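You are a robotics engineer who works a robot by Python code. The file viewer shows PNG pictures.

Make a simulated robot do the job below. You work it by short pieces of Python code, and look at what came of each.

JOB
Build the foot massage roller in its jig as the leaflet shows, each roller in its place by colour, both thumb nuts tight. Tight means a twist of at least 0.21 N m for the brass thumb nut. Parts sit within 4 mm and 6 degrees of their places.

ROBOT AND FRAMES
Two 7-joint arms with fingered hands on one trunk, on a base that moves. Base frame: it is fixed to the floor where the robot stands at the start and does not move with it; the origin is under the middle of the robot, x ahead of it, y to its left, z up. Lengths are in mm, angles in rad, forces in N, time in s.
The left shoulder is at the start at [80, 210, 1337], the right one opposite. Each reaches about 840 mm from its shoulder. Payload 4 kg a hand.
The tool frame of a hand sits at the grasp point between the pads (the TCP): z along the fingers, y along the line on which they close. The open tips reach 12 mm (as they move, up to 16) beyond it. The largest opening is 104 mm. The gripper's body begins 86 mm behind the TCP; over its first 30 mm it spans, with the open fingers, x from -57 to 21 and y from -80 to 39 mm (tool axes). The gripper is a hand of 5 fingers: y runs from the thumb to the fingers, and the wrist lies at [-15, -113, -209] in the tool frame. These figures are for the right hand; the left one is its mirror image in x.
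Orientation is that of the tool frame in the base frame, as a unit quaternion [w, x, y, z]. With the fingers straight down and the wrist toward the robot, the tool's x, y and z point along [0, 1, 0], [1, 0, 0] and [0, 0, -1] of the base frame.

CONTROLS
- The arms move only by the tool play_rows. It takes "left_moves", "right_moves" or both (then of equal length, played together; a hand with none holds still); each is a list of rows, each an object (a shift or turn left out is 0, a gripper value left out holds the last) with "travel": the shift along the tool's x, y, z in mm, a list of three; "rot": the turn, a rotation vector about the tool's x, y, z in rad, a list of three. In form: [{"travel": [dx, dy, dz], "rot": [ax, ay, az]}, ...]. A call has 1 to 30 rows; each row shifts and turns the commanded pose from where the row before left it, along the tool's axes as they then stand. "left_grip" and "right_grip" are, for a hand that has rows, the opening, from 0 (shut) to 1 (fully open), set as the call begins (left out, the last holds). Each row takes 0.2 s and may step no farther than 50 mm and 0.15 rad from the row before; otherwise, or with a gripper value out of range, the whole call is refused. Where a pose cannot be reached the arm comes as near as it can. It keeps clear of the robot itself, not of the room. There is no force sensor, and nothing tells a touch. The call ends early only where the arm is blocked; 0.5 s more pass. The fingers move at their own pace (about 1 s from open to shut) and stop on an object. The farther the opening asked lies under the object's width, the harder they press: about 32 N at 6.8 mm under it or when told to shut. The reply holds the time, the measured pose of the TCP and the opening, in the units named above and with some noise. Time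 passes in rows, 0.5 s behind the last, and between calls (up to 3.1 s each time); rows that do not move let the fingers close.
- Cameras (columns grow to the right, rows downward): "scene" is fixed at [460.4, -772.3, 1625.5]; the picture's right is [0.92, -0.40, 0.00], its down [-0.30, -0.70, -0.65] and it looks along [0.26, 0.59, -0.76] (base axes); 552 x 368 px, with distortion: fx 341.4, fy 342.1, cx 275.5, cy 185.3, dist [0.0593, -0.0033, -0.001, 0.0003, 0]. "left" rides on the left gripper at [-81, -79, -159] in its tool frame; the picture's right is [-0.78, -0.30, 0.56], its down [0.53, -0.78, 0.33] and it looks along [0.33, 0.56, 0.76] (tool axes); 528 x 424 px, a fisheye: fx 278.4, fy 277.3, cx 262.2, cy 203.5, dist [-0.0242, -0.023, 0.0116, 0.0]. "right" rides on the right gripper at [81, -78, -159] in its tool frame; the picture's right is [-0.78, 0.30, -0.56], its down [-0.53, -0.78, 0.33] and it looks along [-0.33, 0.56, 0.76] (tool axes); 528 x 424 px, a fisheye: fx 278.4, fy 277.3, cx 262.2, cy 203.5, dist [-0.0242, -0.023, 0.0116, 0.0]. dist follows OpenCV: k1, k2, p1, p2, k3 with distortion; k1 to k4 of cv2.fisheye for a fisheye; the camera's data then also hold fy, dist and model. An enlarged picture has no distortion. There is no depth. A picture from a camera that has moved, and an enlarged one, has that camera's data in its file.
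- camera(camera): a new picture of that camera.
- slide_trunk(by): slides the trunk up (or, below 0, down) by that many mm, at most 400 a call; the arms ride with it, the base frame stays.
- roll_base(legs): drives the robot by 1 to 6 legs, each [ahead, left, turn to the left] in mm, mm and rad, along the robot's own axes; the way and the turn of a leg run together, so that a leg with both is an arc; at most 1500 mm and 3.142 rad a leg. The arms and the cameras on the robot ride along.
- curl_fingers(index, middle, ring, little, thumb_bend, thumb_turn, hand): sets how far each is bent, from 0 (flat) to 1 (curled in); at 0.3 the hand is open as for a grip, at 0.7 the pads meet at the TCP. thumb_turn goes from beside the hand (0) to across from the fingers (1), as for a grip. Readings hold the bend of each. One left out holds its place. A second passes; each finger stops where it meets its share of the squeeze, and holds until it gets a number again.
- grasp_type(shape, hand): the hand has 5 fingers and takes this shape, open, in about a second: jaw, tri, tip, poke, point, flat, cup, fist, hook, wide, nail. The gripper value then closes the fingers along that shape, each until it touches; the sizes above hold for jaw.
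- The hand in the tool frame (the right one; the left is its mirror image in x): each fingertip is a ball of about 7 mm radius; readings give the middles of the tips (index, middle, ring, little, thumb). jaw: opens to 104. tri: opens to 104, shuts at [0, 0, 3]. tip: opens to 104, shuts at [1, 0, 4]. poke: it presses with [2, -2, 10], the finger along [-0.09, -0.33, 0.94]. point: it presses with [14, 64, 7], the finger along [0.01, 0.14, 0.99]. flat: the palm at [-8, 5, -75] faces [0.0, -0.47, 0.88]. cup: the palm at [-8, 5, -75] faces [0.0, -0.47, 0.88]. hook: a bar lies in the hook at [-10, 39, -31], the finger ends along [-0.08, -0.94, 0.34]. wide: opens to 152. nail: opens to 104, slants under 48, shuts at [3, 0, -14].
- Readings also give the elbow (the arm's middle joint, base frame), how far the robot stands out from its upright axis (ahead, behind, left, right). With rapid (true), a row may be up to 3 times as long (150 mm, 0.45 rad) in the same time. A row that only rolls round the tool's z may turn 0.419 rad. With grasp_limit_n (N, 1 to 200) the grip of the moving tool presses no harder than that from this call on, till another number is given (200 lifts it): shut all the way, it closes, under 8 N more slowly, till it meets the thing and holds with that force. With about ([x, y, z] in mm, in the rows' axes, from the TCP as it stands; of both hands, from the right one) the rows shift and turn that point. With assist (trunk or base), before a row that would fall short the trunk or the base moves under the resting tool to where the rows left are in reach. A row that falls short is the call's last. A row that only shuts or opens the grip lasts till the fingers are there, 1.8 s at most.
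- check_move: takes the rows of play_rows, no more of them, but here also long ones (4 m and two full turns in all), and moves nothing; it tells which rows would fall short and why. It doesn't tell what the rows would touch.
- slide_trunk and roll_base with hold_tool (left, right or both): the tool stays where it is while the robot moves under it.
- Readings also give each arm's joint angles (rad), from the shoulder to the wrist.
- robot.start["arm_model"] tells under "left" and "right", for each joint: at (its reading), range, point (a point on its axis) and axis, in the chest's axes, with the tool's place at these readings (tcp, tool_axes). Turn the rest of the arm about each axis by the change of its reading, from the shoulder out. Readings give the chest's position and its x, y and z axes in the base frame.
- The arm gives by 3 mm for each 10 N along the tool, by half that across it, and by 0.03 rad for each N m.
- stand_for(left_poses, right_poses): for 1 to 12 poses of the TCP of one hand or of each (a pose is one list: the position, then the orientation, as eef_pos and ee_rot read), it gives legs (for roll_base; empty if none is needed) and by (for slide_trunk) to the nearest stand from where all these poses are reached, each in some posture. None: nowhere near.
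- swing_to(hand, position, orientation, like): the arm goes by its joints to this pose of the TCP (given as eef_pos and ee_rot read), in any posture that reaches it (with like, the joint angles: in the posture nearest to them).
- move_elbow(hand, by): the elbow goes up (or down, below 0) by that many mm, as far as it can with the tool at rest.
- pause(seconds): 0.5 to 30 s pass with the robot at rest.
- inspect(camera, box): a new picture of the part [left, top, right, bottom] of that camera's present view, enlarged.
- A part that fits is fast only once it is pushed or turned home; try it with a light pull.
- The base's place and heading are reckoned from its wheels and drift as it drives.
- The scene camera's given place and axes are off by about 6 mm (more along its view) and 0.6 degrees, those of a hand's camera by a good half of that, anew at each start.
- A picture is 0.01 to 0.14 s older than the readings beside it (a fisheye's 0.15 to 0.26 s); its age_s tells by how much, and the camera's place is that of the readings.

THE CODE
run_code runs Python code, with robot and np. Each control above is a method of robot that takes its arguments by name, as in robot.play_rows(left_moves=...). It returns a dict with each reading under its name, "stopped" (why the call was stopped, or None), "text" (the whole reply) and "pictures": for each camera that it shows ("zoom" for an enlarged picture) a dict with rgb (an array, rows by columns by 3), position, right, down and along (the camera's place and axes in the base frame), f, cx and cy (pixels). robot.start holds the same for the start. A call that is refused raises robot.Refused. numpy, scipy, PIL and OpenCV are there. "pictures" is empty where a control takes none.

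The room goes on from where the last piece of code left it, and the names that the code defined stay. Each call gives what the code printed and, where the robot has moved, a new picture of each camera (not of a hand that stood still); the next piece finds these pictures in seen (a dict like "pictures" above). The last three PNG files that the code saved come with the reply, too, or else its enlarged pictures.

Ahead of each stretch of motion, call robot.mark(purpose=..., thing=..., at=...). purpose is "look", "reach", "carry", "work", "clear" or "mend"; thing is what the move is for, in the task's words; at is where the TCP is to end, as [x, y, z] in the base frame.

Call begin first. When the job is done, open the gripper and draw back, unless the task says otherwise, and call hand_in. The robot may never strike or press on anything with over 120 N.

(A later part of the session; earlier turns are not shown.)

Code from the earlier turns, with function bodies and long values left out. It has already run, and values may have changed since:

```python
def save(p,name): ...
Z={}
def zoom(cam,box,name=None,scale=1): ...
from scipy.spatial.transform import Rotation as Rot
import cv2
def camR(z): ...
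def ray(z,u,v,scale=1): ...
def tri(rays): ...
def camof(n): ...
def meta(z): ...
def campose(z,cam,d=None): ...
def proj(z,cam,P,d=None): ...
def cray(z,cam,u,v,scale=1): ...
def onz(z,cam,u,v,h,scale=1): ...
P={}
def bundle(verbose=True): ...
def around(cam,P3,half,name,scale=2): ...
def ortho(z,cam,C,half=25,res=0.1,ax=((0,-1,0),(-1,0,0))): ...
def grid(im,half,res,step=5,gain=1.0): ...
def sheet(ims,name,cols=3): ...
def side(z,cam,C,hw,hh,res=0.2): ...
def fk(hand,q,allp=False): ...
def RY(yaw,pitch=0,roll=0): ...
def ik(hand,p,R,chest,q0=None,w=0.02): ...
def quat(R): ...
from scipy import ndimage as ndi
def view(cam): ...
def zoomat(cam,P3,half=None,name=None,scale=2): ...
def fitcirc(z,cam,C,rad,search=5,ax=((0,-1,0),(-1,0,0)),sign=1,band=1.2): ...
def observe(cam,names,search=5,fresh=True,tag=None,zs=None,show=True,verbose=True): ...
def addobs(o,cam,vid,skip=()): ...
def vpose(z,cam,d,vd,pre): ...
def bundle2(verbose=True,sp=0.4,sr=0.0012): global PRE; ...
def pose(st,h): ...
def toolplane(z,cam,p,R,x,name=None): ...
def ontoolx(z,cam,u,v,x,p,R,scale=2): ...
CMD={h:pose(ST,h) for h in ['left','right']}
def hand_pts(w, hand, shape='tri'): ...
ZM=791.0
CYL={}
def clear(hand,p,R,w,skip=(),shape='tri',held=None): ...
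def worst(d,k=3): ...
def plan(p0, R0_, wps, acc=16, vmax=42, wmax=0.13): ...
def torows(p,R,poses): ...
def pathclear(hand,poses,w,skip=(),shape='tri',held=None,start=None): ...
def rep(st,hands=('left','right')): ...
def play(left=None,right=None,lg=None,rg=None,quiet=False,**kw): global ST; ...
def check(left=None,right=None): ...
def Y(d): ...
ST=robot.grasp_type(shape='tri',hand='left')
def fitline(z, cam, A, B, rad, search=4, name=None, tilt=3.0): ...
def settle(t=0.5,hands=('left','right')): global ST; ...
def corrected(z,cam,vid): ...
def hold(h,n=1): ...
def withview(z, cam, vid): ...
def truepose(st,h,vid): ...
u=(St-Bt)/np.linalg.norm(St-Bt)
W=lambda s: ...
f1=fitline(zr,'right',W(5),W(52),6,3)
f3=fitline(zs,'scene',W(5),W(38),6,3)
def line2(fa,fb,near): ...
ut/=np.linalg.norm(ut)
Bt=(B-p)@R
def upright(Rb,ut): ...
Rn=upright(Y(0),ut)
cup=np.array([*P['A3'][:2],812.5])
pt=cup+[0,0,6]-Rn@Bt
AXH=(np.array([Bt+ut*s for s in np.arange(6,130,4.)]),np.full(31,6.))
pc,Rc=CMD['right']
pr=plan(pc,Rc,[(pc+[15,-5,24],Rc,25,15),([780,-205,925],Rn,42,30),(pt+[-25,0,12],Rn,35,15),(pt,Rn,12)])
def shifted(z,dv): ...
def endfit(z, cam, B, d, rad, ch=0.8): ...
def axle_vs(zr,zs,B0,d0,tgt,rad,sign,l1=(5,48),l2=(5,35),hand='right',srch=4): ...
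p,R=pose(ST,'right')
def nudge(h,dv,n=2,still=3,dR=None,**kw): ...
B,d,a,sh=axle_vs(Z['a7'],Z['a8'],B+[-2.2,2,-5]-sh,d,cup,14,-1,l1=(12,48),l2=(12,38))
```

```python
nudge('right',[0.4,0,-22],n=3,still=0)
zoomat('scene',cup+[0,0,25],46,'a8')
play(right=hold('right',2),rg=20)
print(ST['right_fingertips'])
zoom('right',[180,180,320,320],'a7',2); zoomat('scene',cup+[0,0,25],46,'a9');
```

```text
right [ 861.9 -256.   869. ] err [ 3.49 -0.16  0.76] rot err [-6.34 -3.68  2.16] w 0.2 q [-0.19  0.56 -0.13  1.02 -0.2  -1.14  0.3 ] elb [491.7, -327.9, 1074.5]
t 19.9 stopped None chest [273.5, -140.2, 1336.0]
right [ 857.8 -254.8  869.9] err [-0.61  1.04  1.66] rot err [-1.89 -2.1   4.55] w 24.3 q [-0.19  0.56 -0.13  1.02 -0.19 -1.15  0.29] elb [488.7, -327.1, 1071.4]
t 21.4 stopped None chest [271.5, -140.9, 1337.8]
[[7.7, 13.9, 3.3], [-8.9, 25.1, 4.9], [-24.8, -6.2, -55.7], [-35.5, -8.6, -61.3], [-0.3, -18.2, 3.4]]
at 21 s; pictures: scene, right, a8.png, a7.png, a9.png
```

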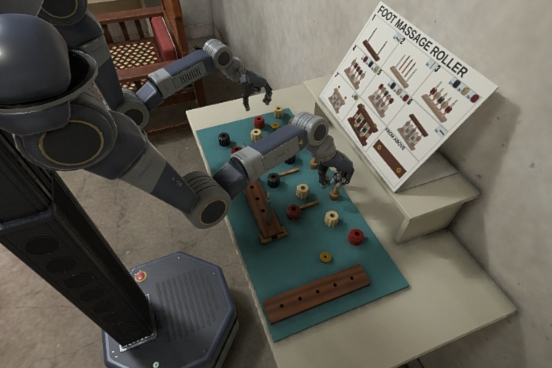

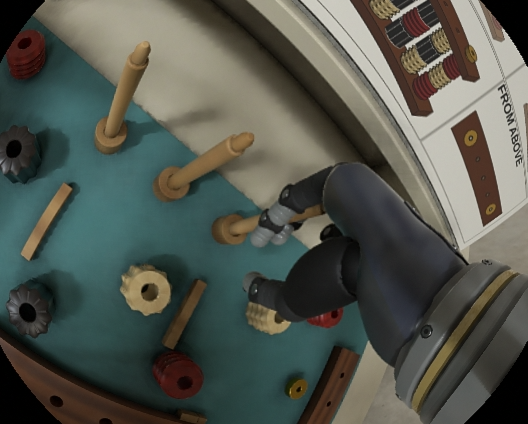

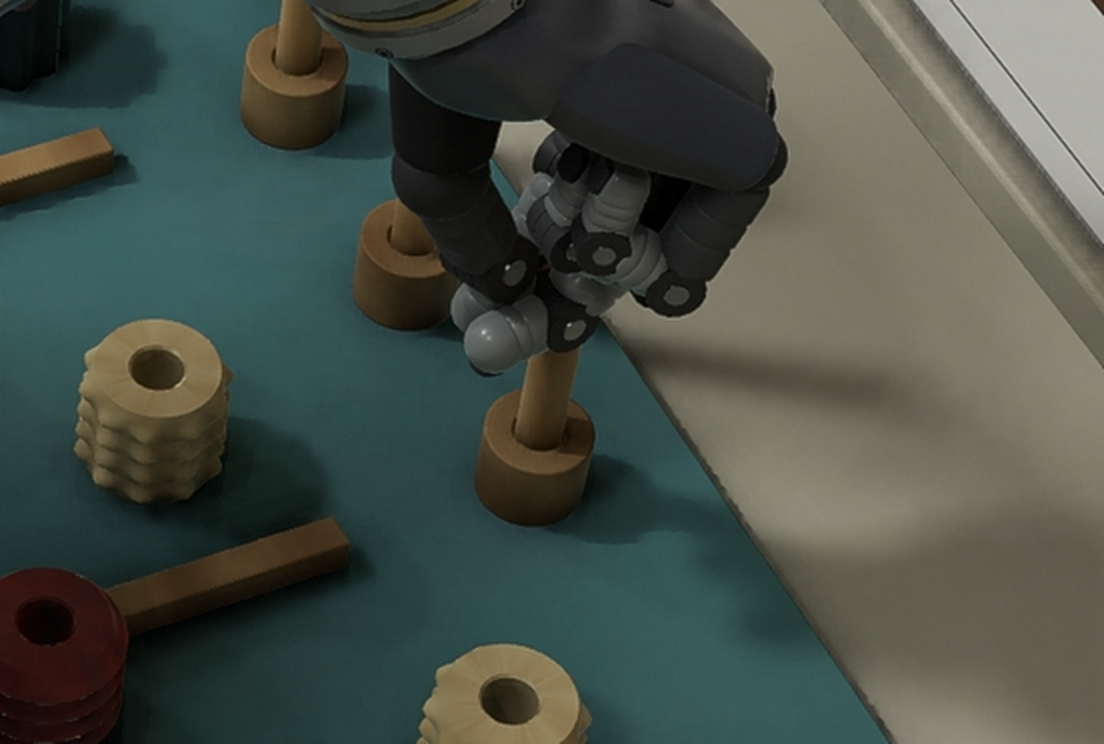

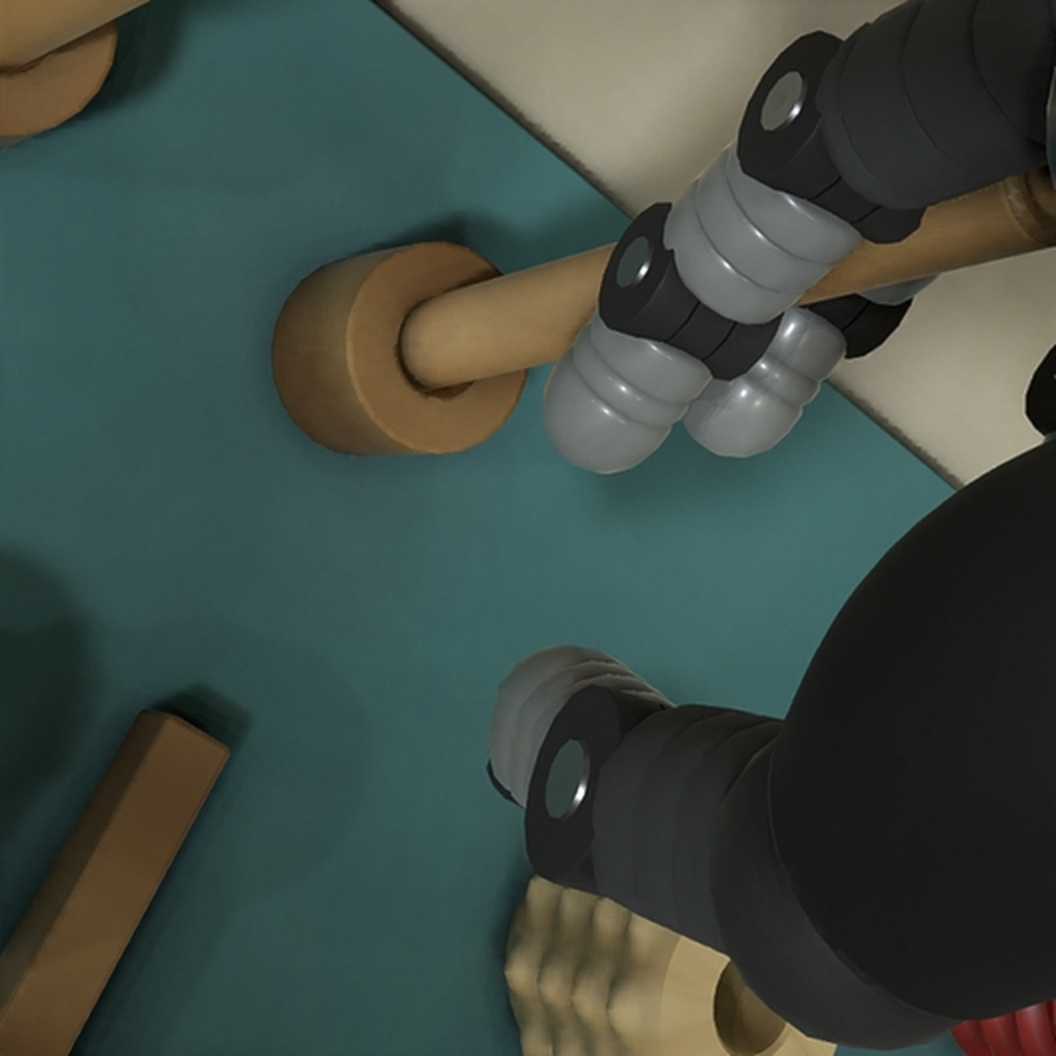

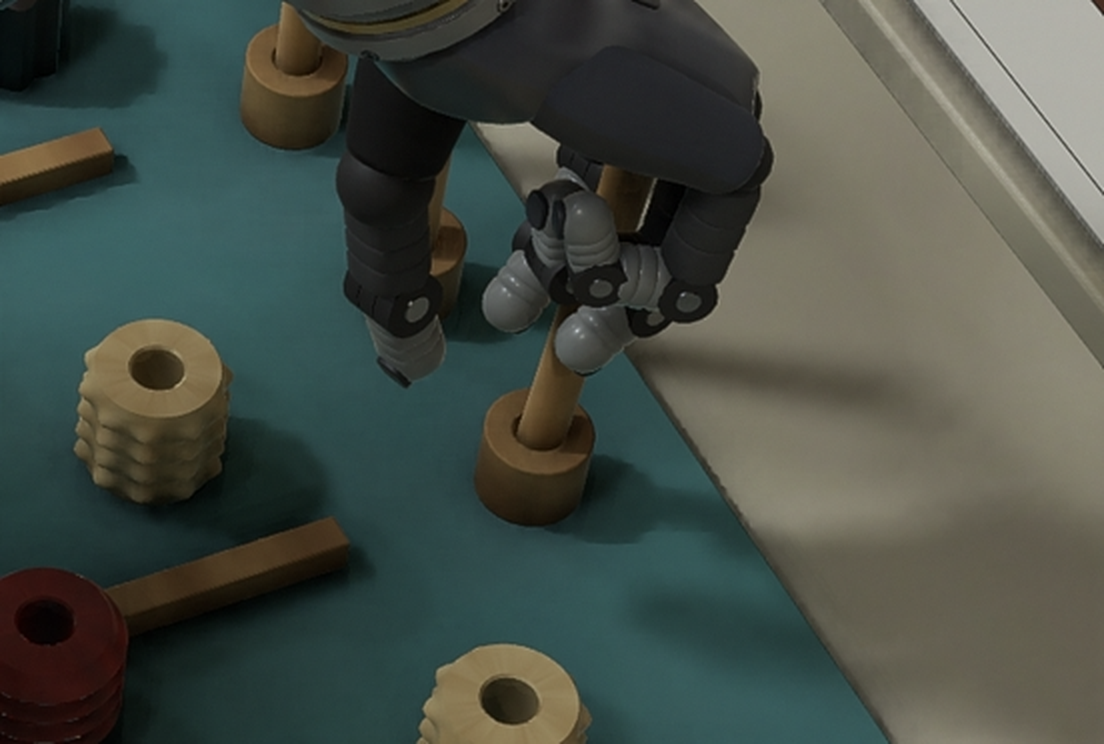

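```python
play(right=hold('right',2),rg=84)
print(ST['right_fingertips'])
zoom('right',[180,160,340,320],'a7',2); zoomat('scene',cup+[0,0,35],46,'a9');
```

```text
right [ 860.5 -256.6  869.1] err [ 2.09 -0.76  0.86] rot err [-2.55  0.39 -2.66] w 82.7 q [-0.19  0.57 -0.12  1.01 -0.2  -1.15  0.3 ] elb [492.2, -327.3, 1071.5]
t 22.8 stopped None chest [274.5, -141.0, 1337.0]
[[8.7, 49.0, 3.9], [-9.2, 49.4, 3.4], [-24.8, -6.2, -55.7], [-35.5, -8.6, -61.3], [0.4, -49.6, 2.5]]
at 23 s; pictures: scene, right, a7.png, a9.png
```

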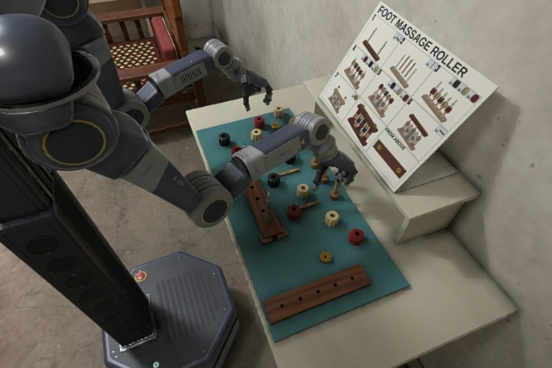

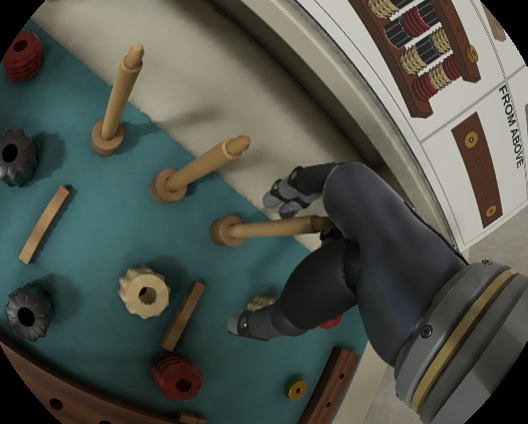

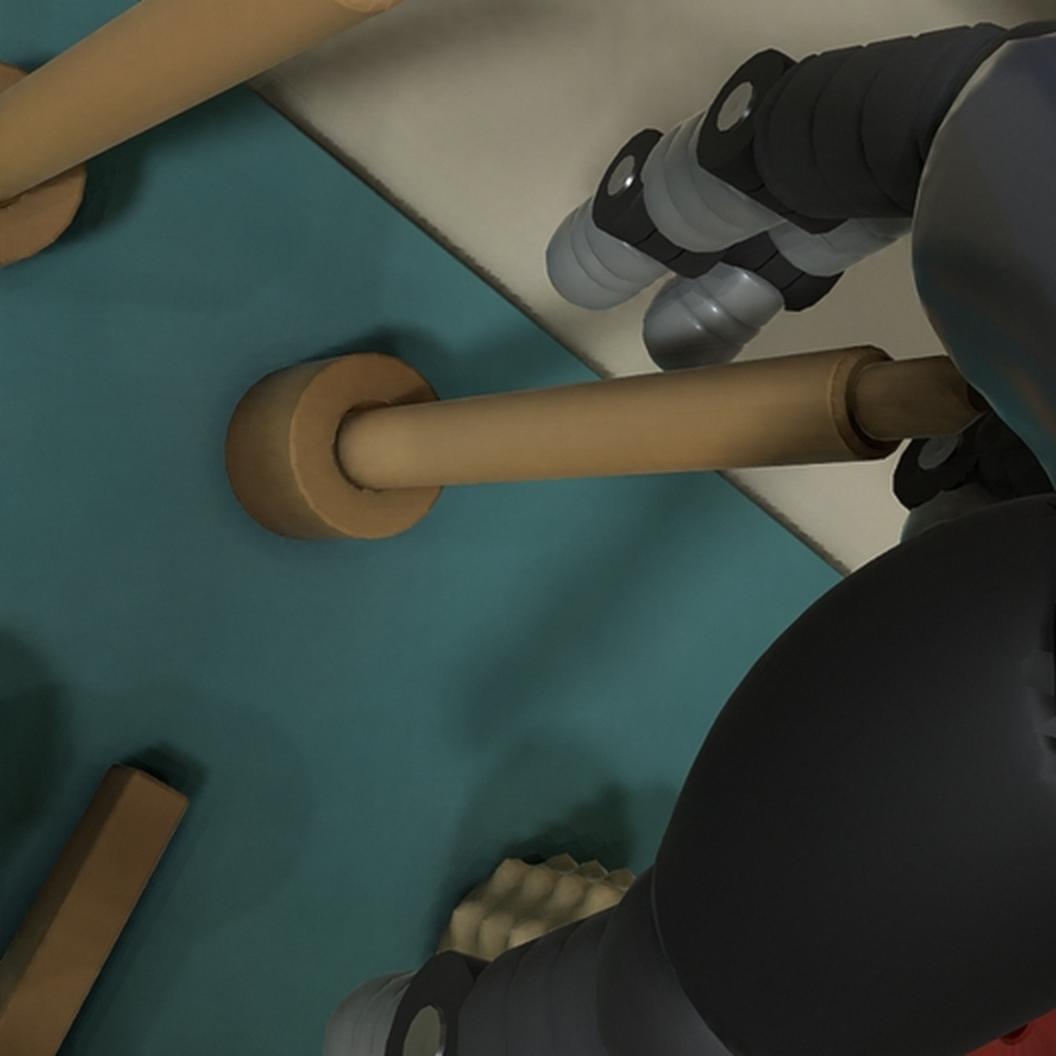

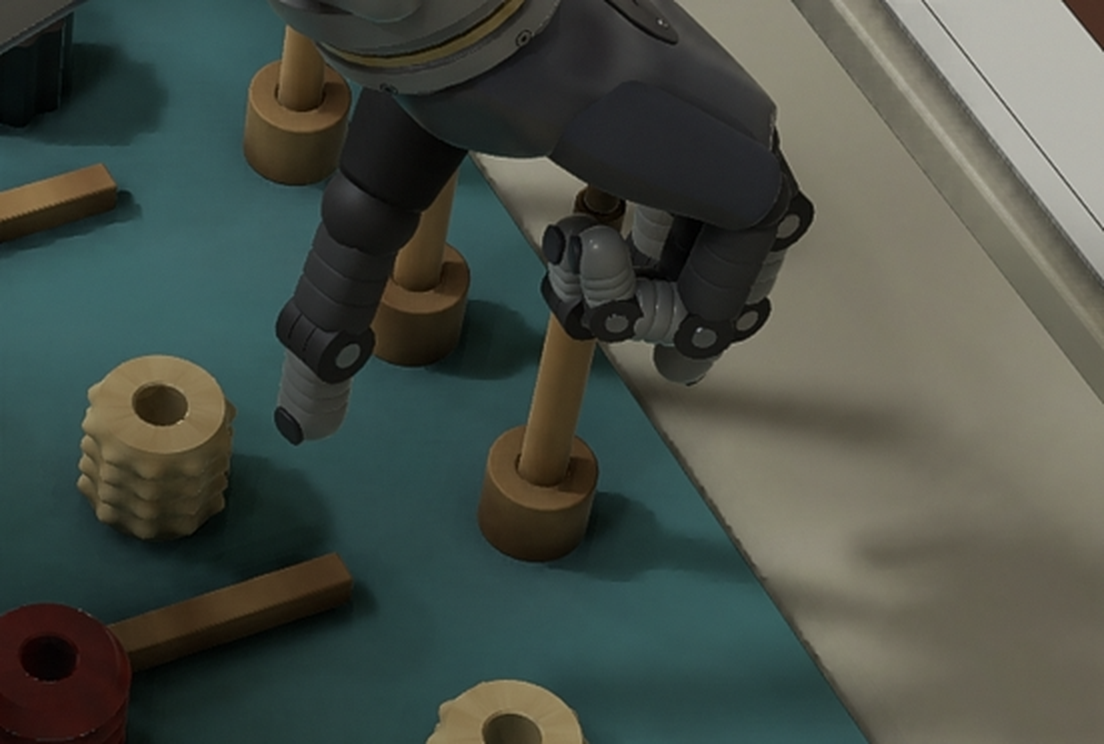

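```python
settle(0.5,['right']); view('right'); view('scene')
p,R=pose(ST,'right')
zr=zoom('right',[185,170,365,350],'a7',2); zs=zoomat('scene',cup+[0,0,35],46,'a9')
a,ra,ia,_,v1=fitcirc(zs,'scene',cup,14,3,sign=-1); b,rb,ib,_,v2=fitcirc(zr,'right',cup,14,4,sign=-1); print(a,b,ra,rb,ia,ib)
def facing(z,cam,C,half=15,res=0.1):
    o,Rr=campose(z,cam); v=(C-o)/np.linalg.norm(C-o); e1=np.cross(Rr[:,1],v); e1/=np.linalg.norm(e1); e2=np.cross(v,e1)
    im=grid(ortho(z,cam,C,half,res,(e1,e2)),half,res,gain=1.6); n=im.shape[0]
    cv2.circle(im,(n//2,n//2),int(7/res),(255,0,255),1,cv2.LINE_AA); return im,e1,e2
ims=[]
for z,cam,pp in [(zr,'right',p),(zs,'scene',p+a-b)]:
    for i in (0,1,4):
        im,e1,e2=facing(z,cam,pp+R@np.array(ST['right_fingertips'][i])); ims.append(im); print(cam,i,e1@R,e2@R)
sheet(ims,'v',3); print(ST['right_fingertips'])
```

```text
right [ 860.2 -256.6  869.4] err [ 1.79 -0.76  1.16] rot err [-2.55  0.39 -2.66] w 81.9 q [-0.19  0.57 -0.12  1.01 -0.2  -1.15  0.3 ] elb [492.2, -327.3, 1071.5]
t 23.4 stopped None chest [274.1, -141.0, 1337.0]
[ 882.58 -254.77  812.5 ] [ 882.8  -253.97  812.5 ] 13.712938285249692 13.81765615860584 0.75 0.8333333333333334
right 0 [-0.77  0.28 -0.57] [-0.53 -0.77  0.34]
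right 1 [-0.75  0.24 -0.62] [-0.52 -0.79  0.32]
right 4 [-0.81  0.34 -0.48] [-0.37 -0.93 -0.03]
scene 0 [-0.53  0.82 -0.22] [-0.6  -0.18  0.78]
scene 1 [-0.54  0.81 -0.23] [-0.61 -0.19  0.77]
scene 4 [-0.48  0.86 -0.17] [-0.62 -0.19  0.76]
[[8.7, 49.0, 3.9], [-9.2, 49.4, 3.4], [-24.8, -6.2, -55.7], [-35.5, -8.6, -61.3], [0.4, -49.6, 2.5]]
at 23 s; pictures: scene, a7.png, a9.png, v.png
```

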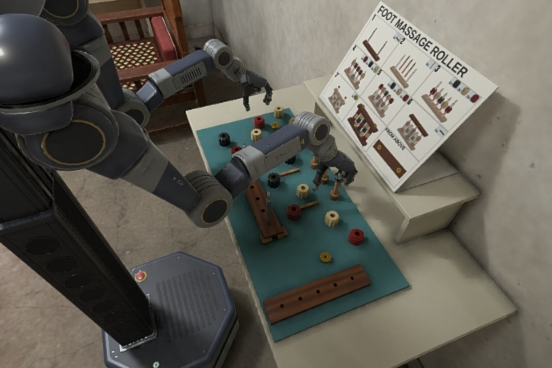

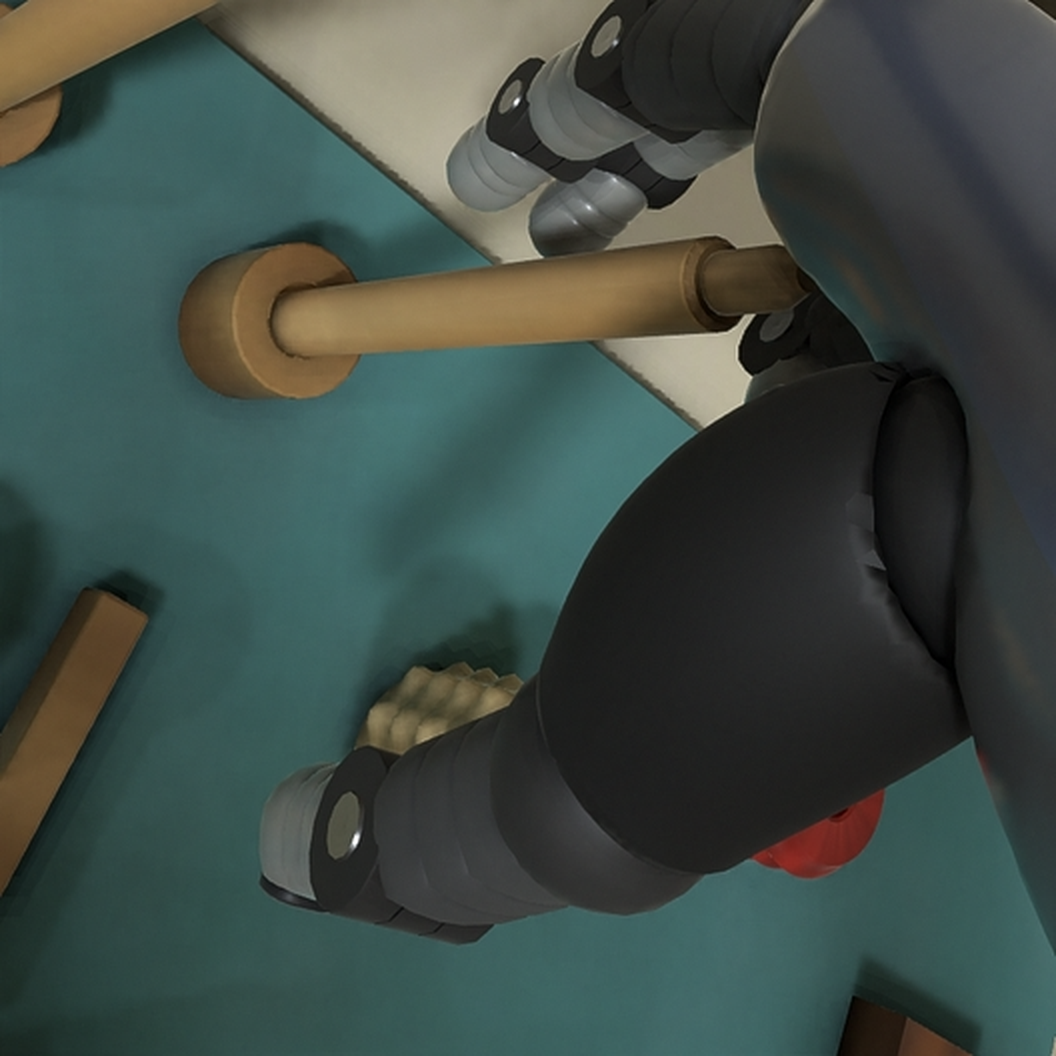

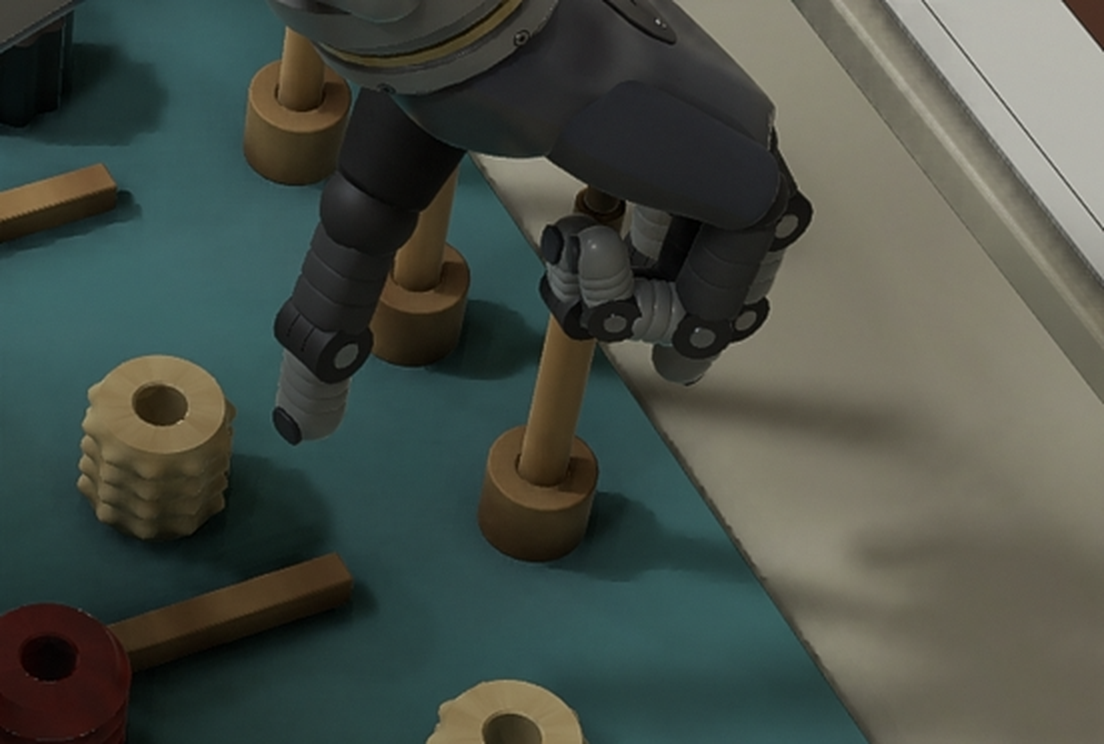

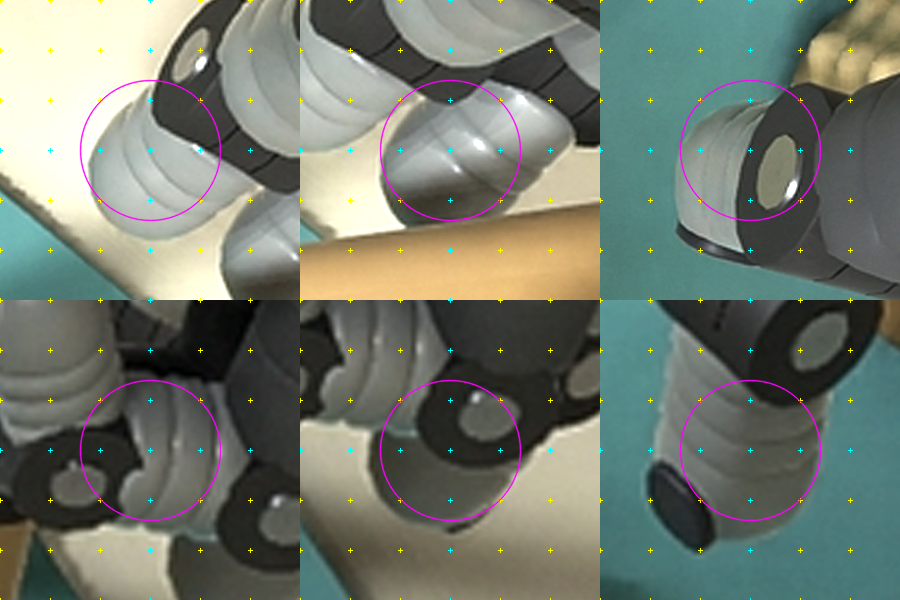

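```python
B,d,a,sh=axle_vs(zr,zs,b-[0,0,22],np.array([0,0,1.]),cup,14,-1,l1=(38,110),l2=(38,62))
G=B+d*(862-B[2])/d[2]; print('at grip height',G,'cup',a,'shift',sh,'TCP true',p+sh, 'cmd',CMD['right'][0])
```

```text
target scene [ 882.58 -254.77  812.5 ] 13.712938285249692 0.75 hand [ 882.8  -253.97  812.5 ] 13.81765615860584 0.8333333333333334
r 5.9500130486655225 5.850083766131944 sc 0.9028823317531552 0.8749109934580672 ends 5.689528067294566 -8.95805179213892
bottom-target [ -0.4   -0.72 -23.63] tilt mrad [-0.11 -0.03]
at grip height [ 882.17 -255.5   862.  ] cup [ 882.58 -254.77  812.5 ] shift [-0.23 -0.8   0.  ] TCP true [ 859.97 -257.4   869.4 ] cmd [ 858.41 -255.84  868.24]
at 23 s; pictures: v.png
```

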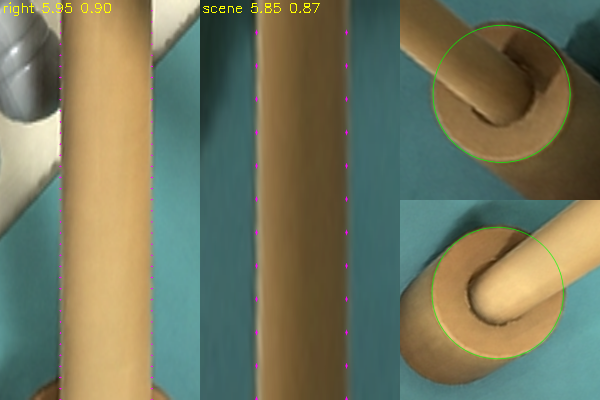

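```python
pc,Rc=CMD['right']
pr=plan(pc,Rc,[([881.8,-252.6,866],Y(0),14)])
CYL['A3']=(np.array([882.2,-254.7]),6,ZM,927)
print(pathclear('right',pr,66))
robot.mark(purpose='mend',thing='wooden axle',at=[881.8,-252.6,866])
play(right=pr+[pr[-1]]*2,rg=66)
p,R=pose(ST,'right')
zr=zoom('right',[185,180,345,340],'a7',2); zs=zoomat('scene',cup+[0,0,35],46,'a9')
B,d,a,sh=axle_vs(zr,zs,b-[0,0,22],np.array([0,0,1.]),cup,14,-1,l1=(38,100),l2=(38,62))
G=B+d*(862-B[2])/d[2]; print('axle in tool',(G-sh-p)@R)
```

```text
[('A3', 2.9), ('shelf', 8.7), ('leaflet', 24.6), ('A3cup', 36.7)]
right [ 880.2 -252.8  868.2] err [-1.6 -0.2  2.2] rot err [-4.24  1.41 -2.83] w 63.9 q [-0.15  0.49 -0.1   1.07 -0.13 -0.93  0.29] elb [472.6, -335.4, 1062.6]
t 25.1 stopped None chest [274.0, -141.0, 1337.0]
target scene [ 882.6  -254.73  812.5 ] 13.696298353608881 0.7638888888888888 hand [ 882.64 -252.6   812.5 ] 13.819188623330596 0.7222222222222222
r 6.042471493628804 5.849758249449609 sc 0.9122193155148636 0.8817729760036619 ends 4.116606405802592 -9.127170476663228
bottom-target [ -0.3  -0.6 -24.5] tilt mrad [-1.8  -1.99]
axle in tool [-0.51  2.02  6.2 ]
at 25 s; pictures: scene, right, a7.png, a9.png, v.png
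```

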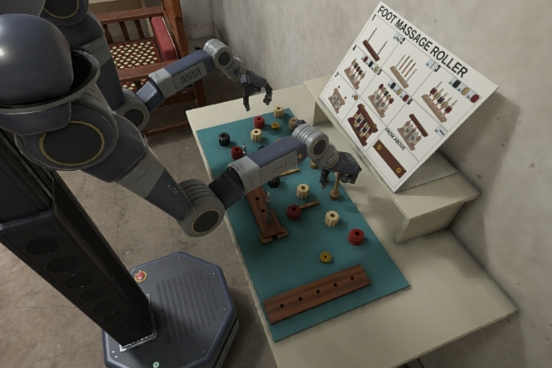

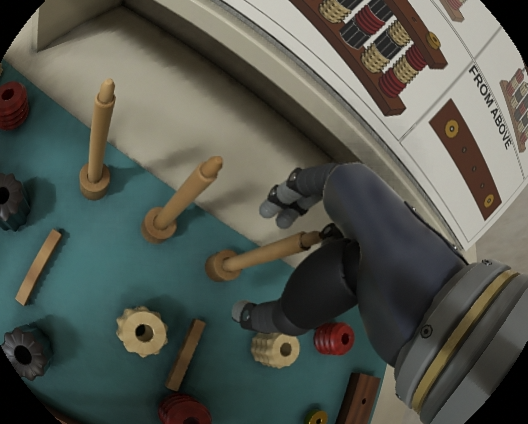

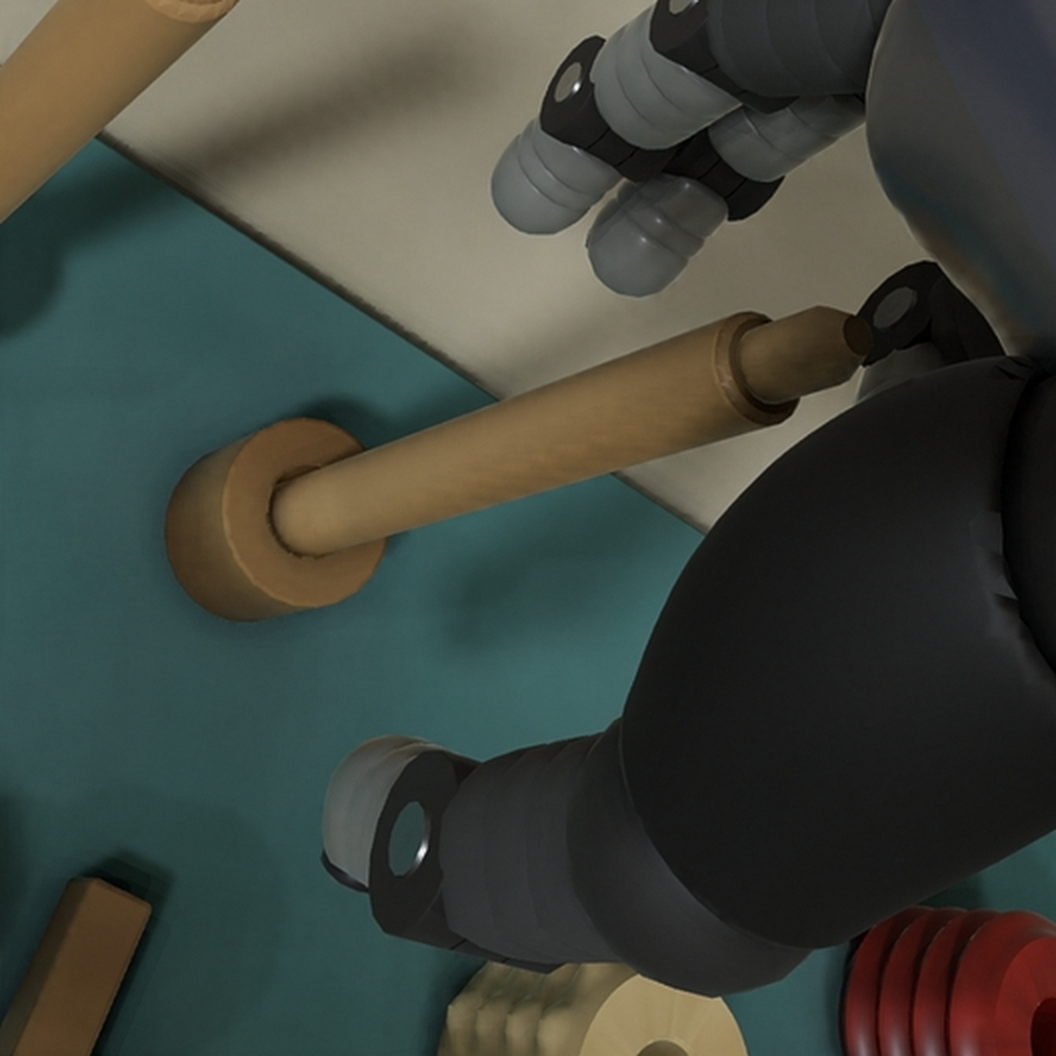

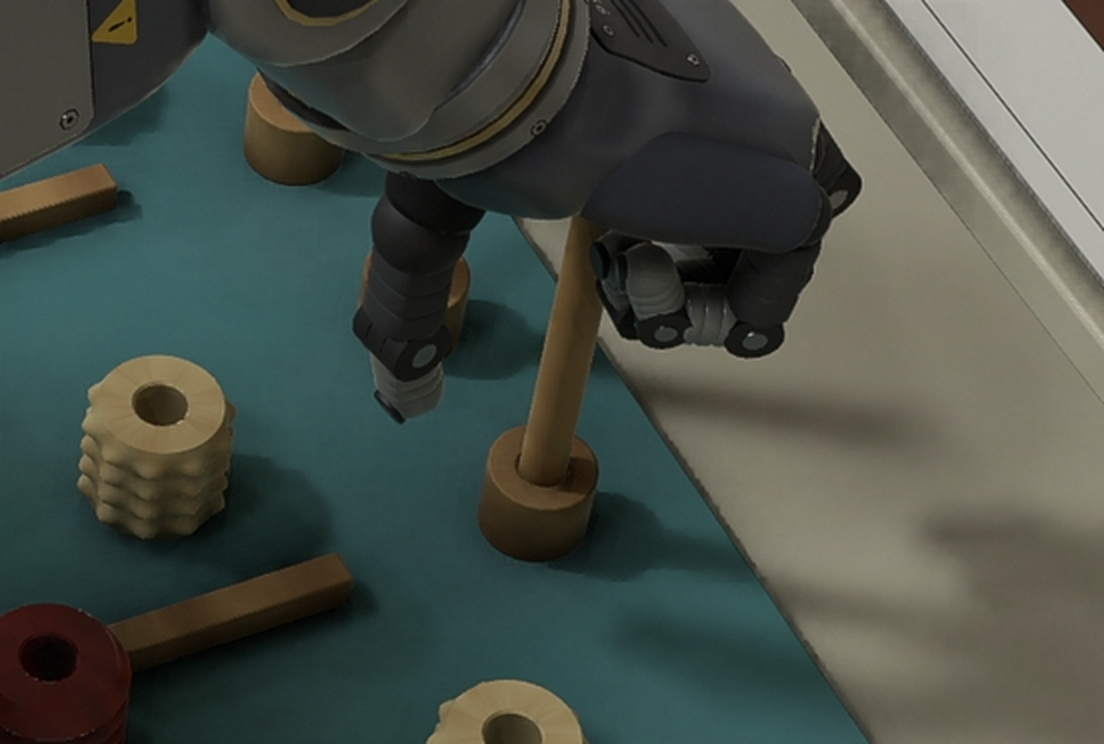

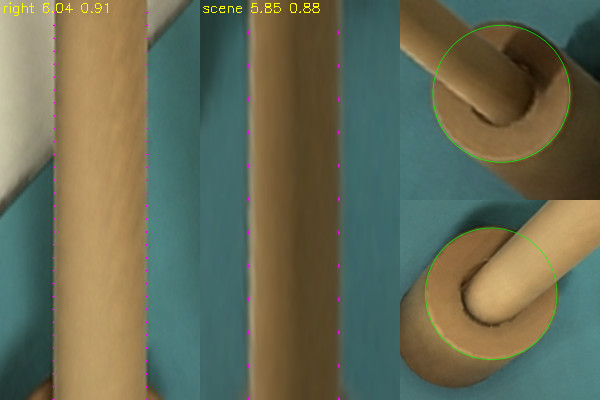

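```python
nudge('right',[2.0,0.8,-1],n=1,still=1,rg=0,grasp_limit_n=6)
print(ST['right_fingertips'],ST['right_bend'])
zr=zoom('right',[185,180,345,340],'a7',2); zs=zoomat('scene',cup+[0,0,35],46,'a9')
```

```text
right [ 882.3 -252.7  867.8] err [-1.5 -0.9  2.8] rot err [-5.66  0.   -2.83] w 46.9 q [-0.15  0.5  -0.1   1.05 -0.13 -0.93  0.29] elb [476.9, -337.1, 1064.4]
t 26.0 stopped None chest [274.0, -139.8, 1336.9]
[[8.4, 29.2, 4.6], [-8.8, 29.7, 4.1], [-24.6, -6.3, -54.3], [-36.6, -7.8, -62.0], [-0.3, -31.2, 2.4]] [0.53, 0.52, 0.95, 0.96, 0.52, 1.0]
at 27 s; pictures: scene, right, a7.png, a9.png
```

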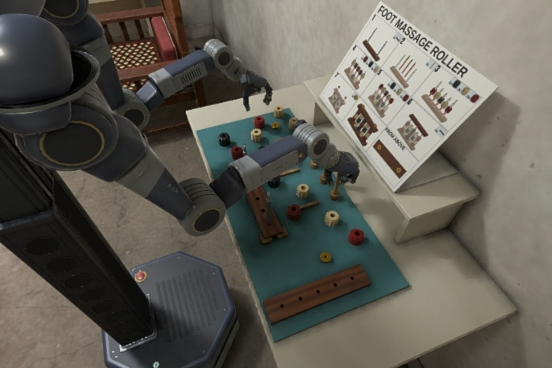

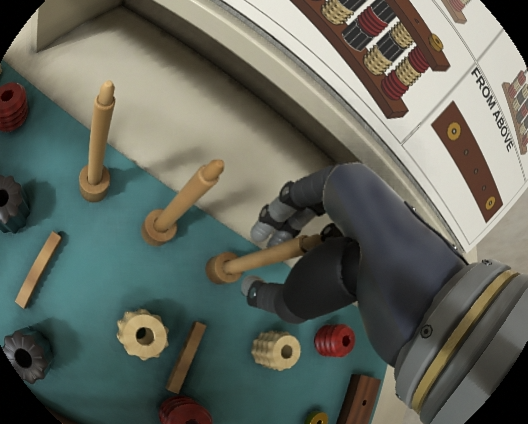

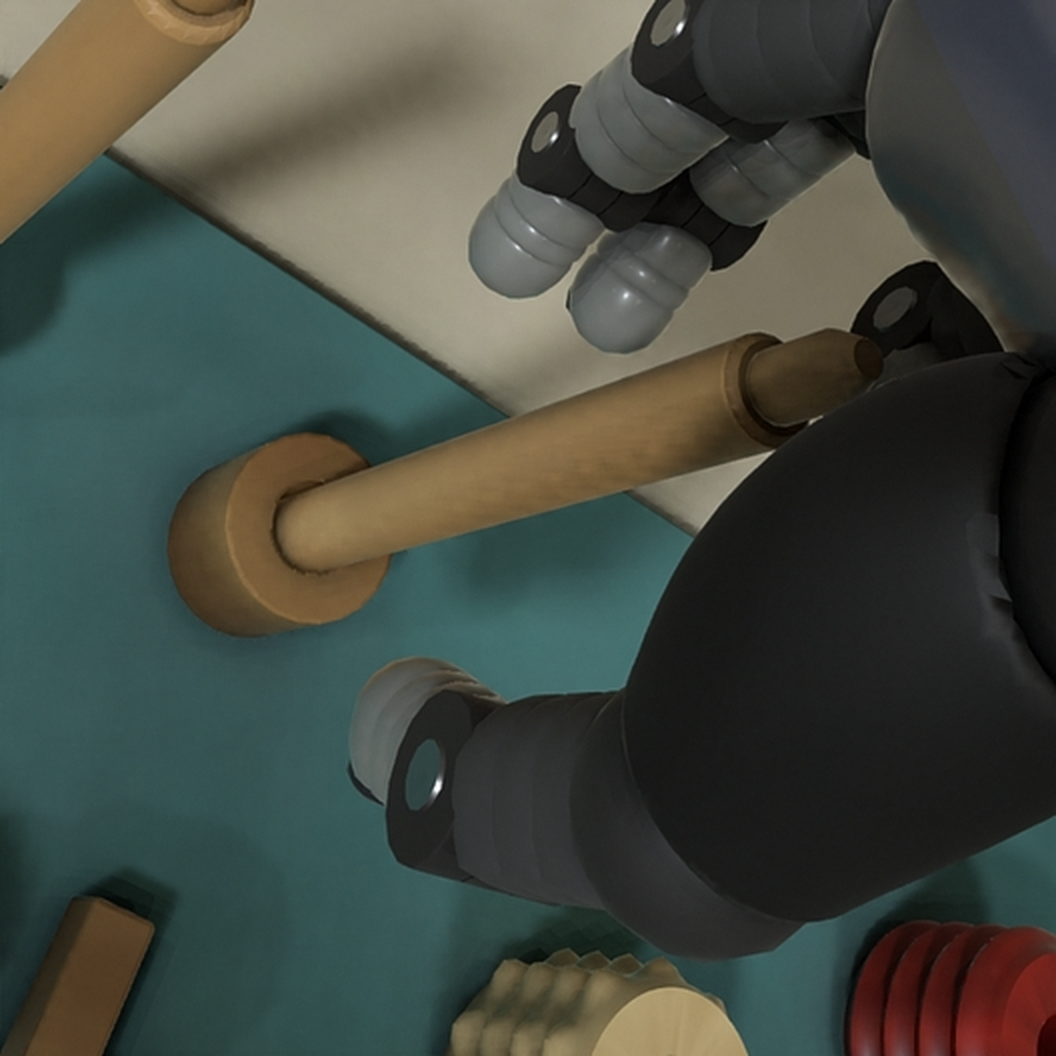

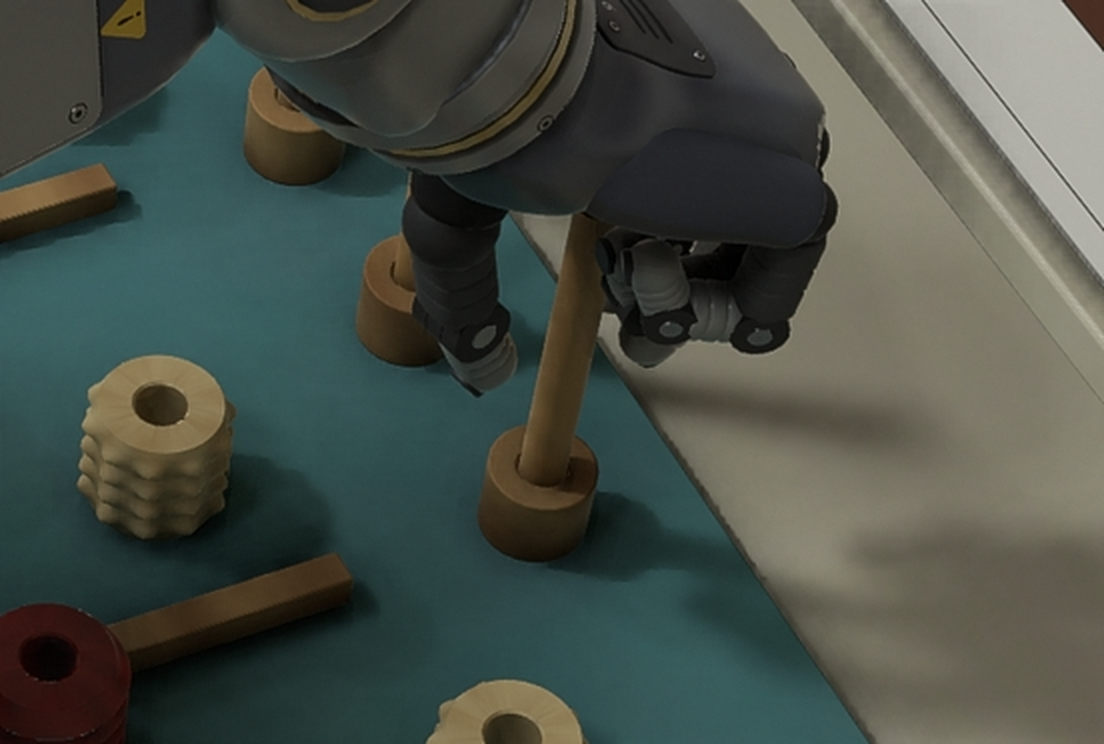

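```python
play(right=hold('right',2),rg=0,grasp_limit_n=6)
print(ST['right_fingertips'],ST['right_bend'])
zr=zoom('right',[185,180,345,340],'a7',2); zs=zoomat('scene',cup+[0,0,35],46,'a9')
```

```text
right [ 882.3 -252.7  867.6] err [-1.5 -0.9  2.6] rot err [-4.24  1.41 -2.83] w 2.8 q [-0.15  0.5  -0.1   1.05 -0.13 -0.93  0.29] elb [476.9, -337.1, 1064.4]
t 28.3 stopped None chest [274.1, -139.8, 1336.9]
[[9.3, 8.4, 4.0], [-9.0, 3.7, 3.2], [-25.5, -6.8, -60.1], [-35.0, -7.4, -66.1], [-0.3, -9.5, 2.7]] [0.67, 0.71, 0.98, 0.99, 0.68, 1.0]
at 28 s; pictures: scene, right, a7.png, a9.png
```

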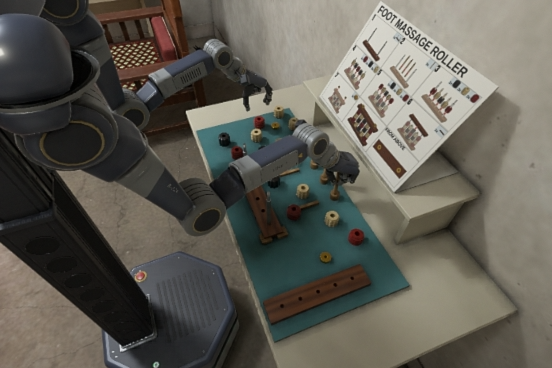

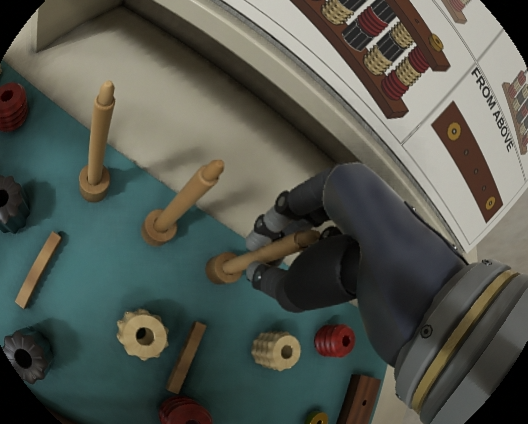

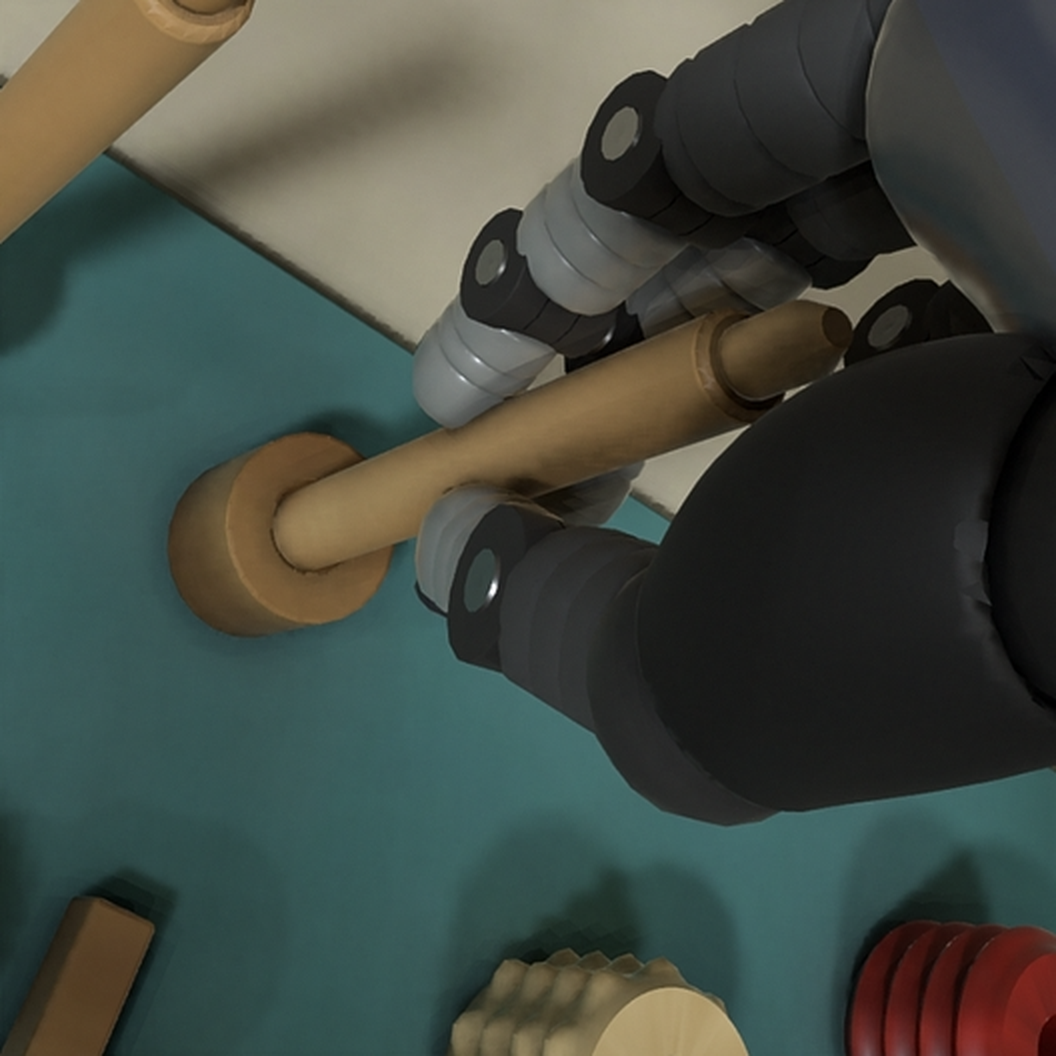

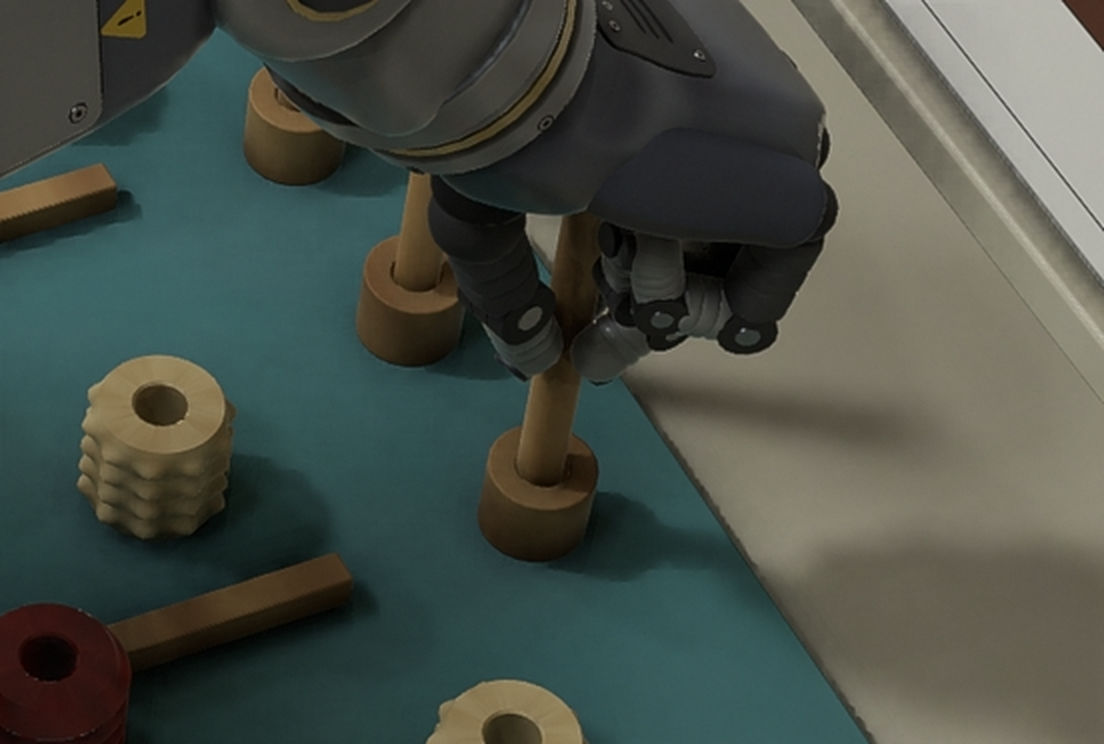

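```python
settle(1.0,['right']); print(ST['right_fingertips'],ST['right_bend'])
view('right');view('scene')
zr=zoom('right',[185,180,345,340],'a7',2); zs=zoomat('scene',cup+[0,0,35],46,'a9')
p,R=pose(ST,'right')
B,d,a,sh=axle_vs(zr,zs,b-[0,0,22],np.array([0,0,1.]),cup,14,-1,l1=(85,120),l2=(36,55))
G=B+d*(863-B[2])/d[2]; print('axle in tool',(G-sh-p)@R)
```

```text
right [ 882.3 -252.8  867.5] err [-1.5 -1.   2.5] rot err [-4.24  1.41 -2.83] w 4.3 q [-0.15  0.5  -0.1   1.05 -0.13 -0.93  0.29] elb [476.9, -337.1, 1064.4]
t 29.3 stopped None chest [274.1, -139.8, 1336.9]
[[9.3, 8.4, 4.0], [-9.0, 3.7, 3.2], [-25.0, -4.9, -63.5], [-35.9, -5.6, -69.4], [-0.3, -11.8, 1.9]] [0.68, 0.71, 1.0, 1.0, 0.67, 1.0]
target scene [ 882.58 -254.81  812.5 ] 13.65965972856027 0.7222222222222222 hand [ 882.86 -252.97  812.5 ] 13.895778367578917 0.7222222222222222
r 6.190555211558901 5.838901762150052 sc 0.8274735556519606 0.8811791974996075 ends 4.590059792446418 -8.472874801867892
bottom-target [ -0.6   -0.97 -23.95] tilt mrad [-6.88 40.39]
axle in tool [ 1.89 -0.55  4.49]
at 29 s; pictures: scene, a7.png, a9.png, v.png
```

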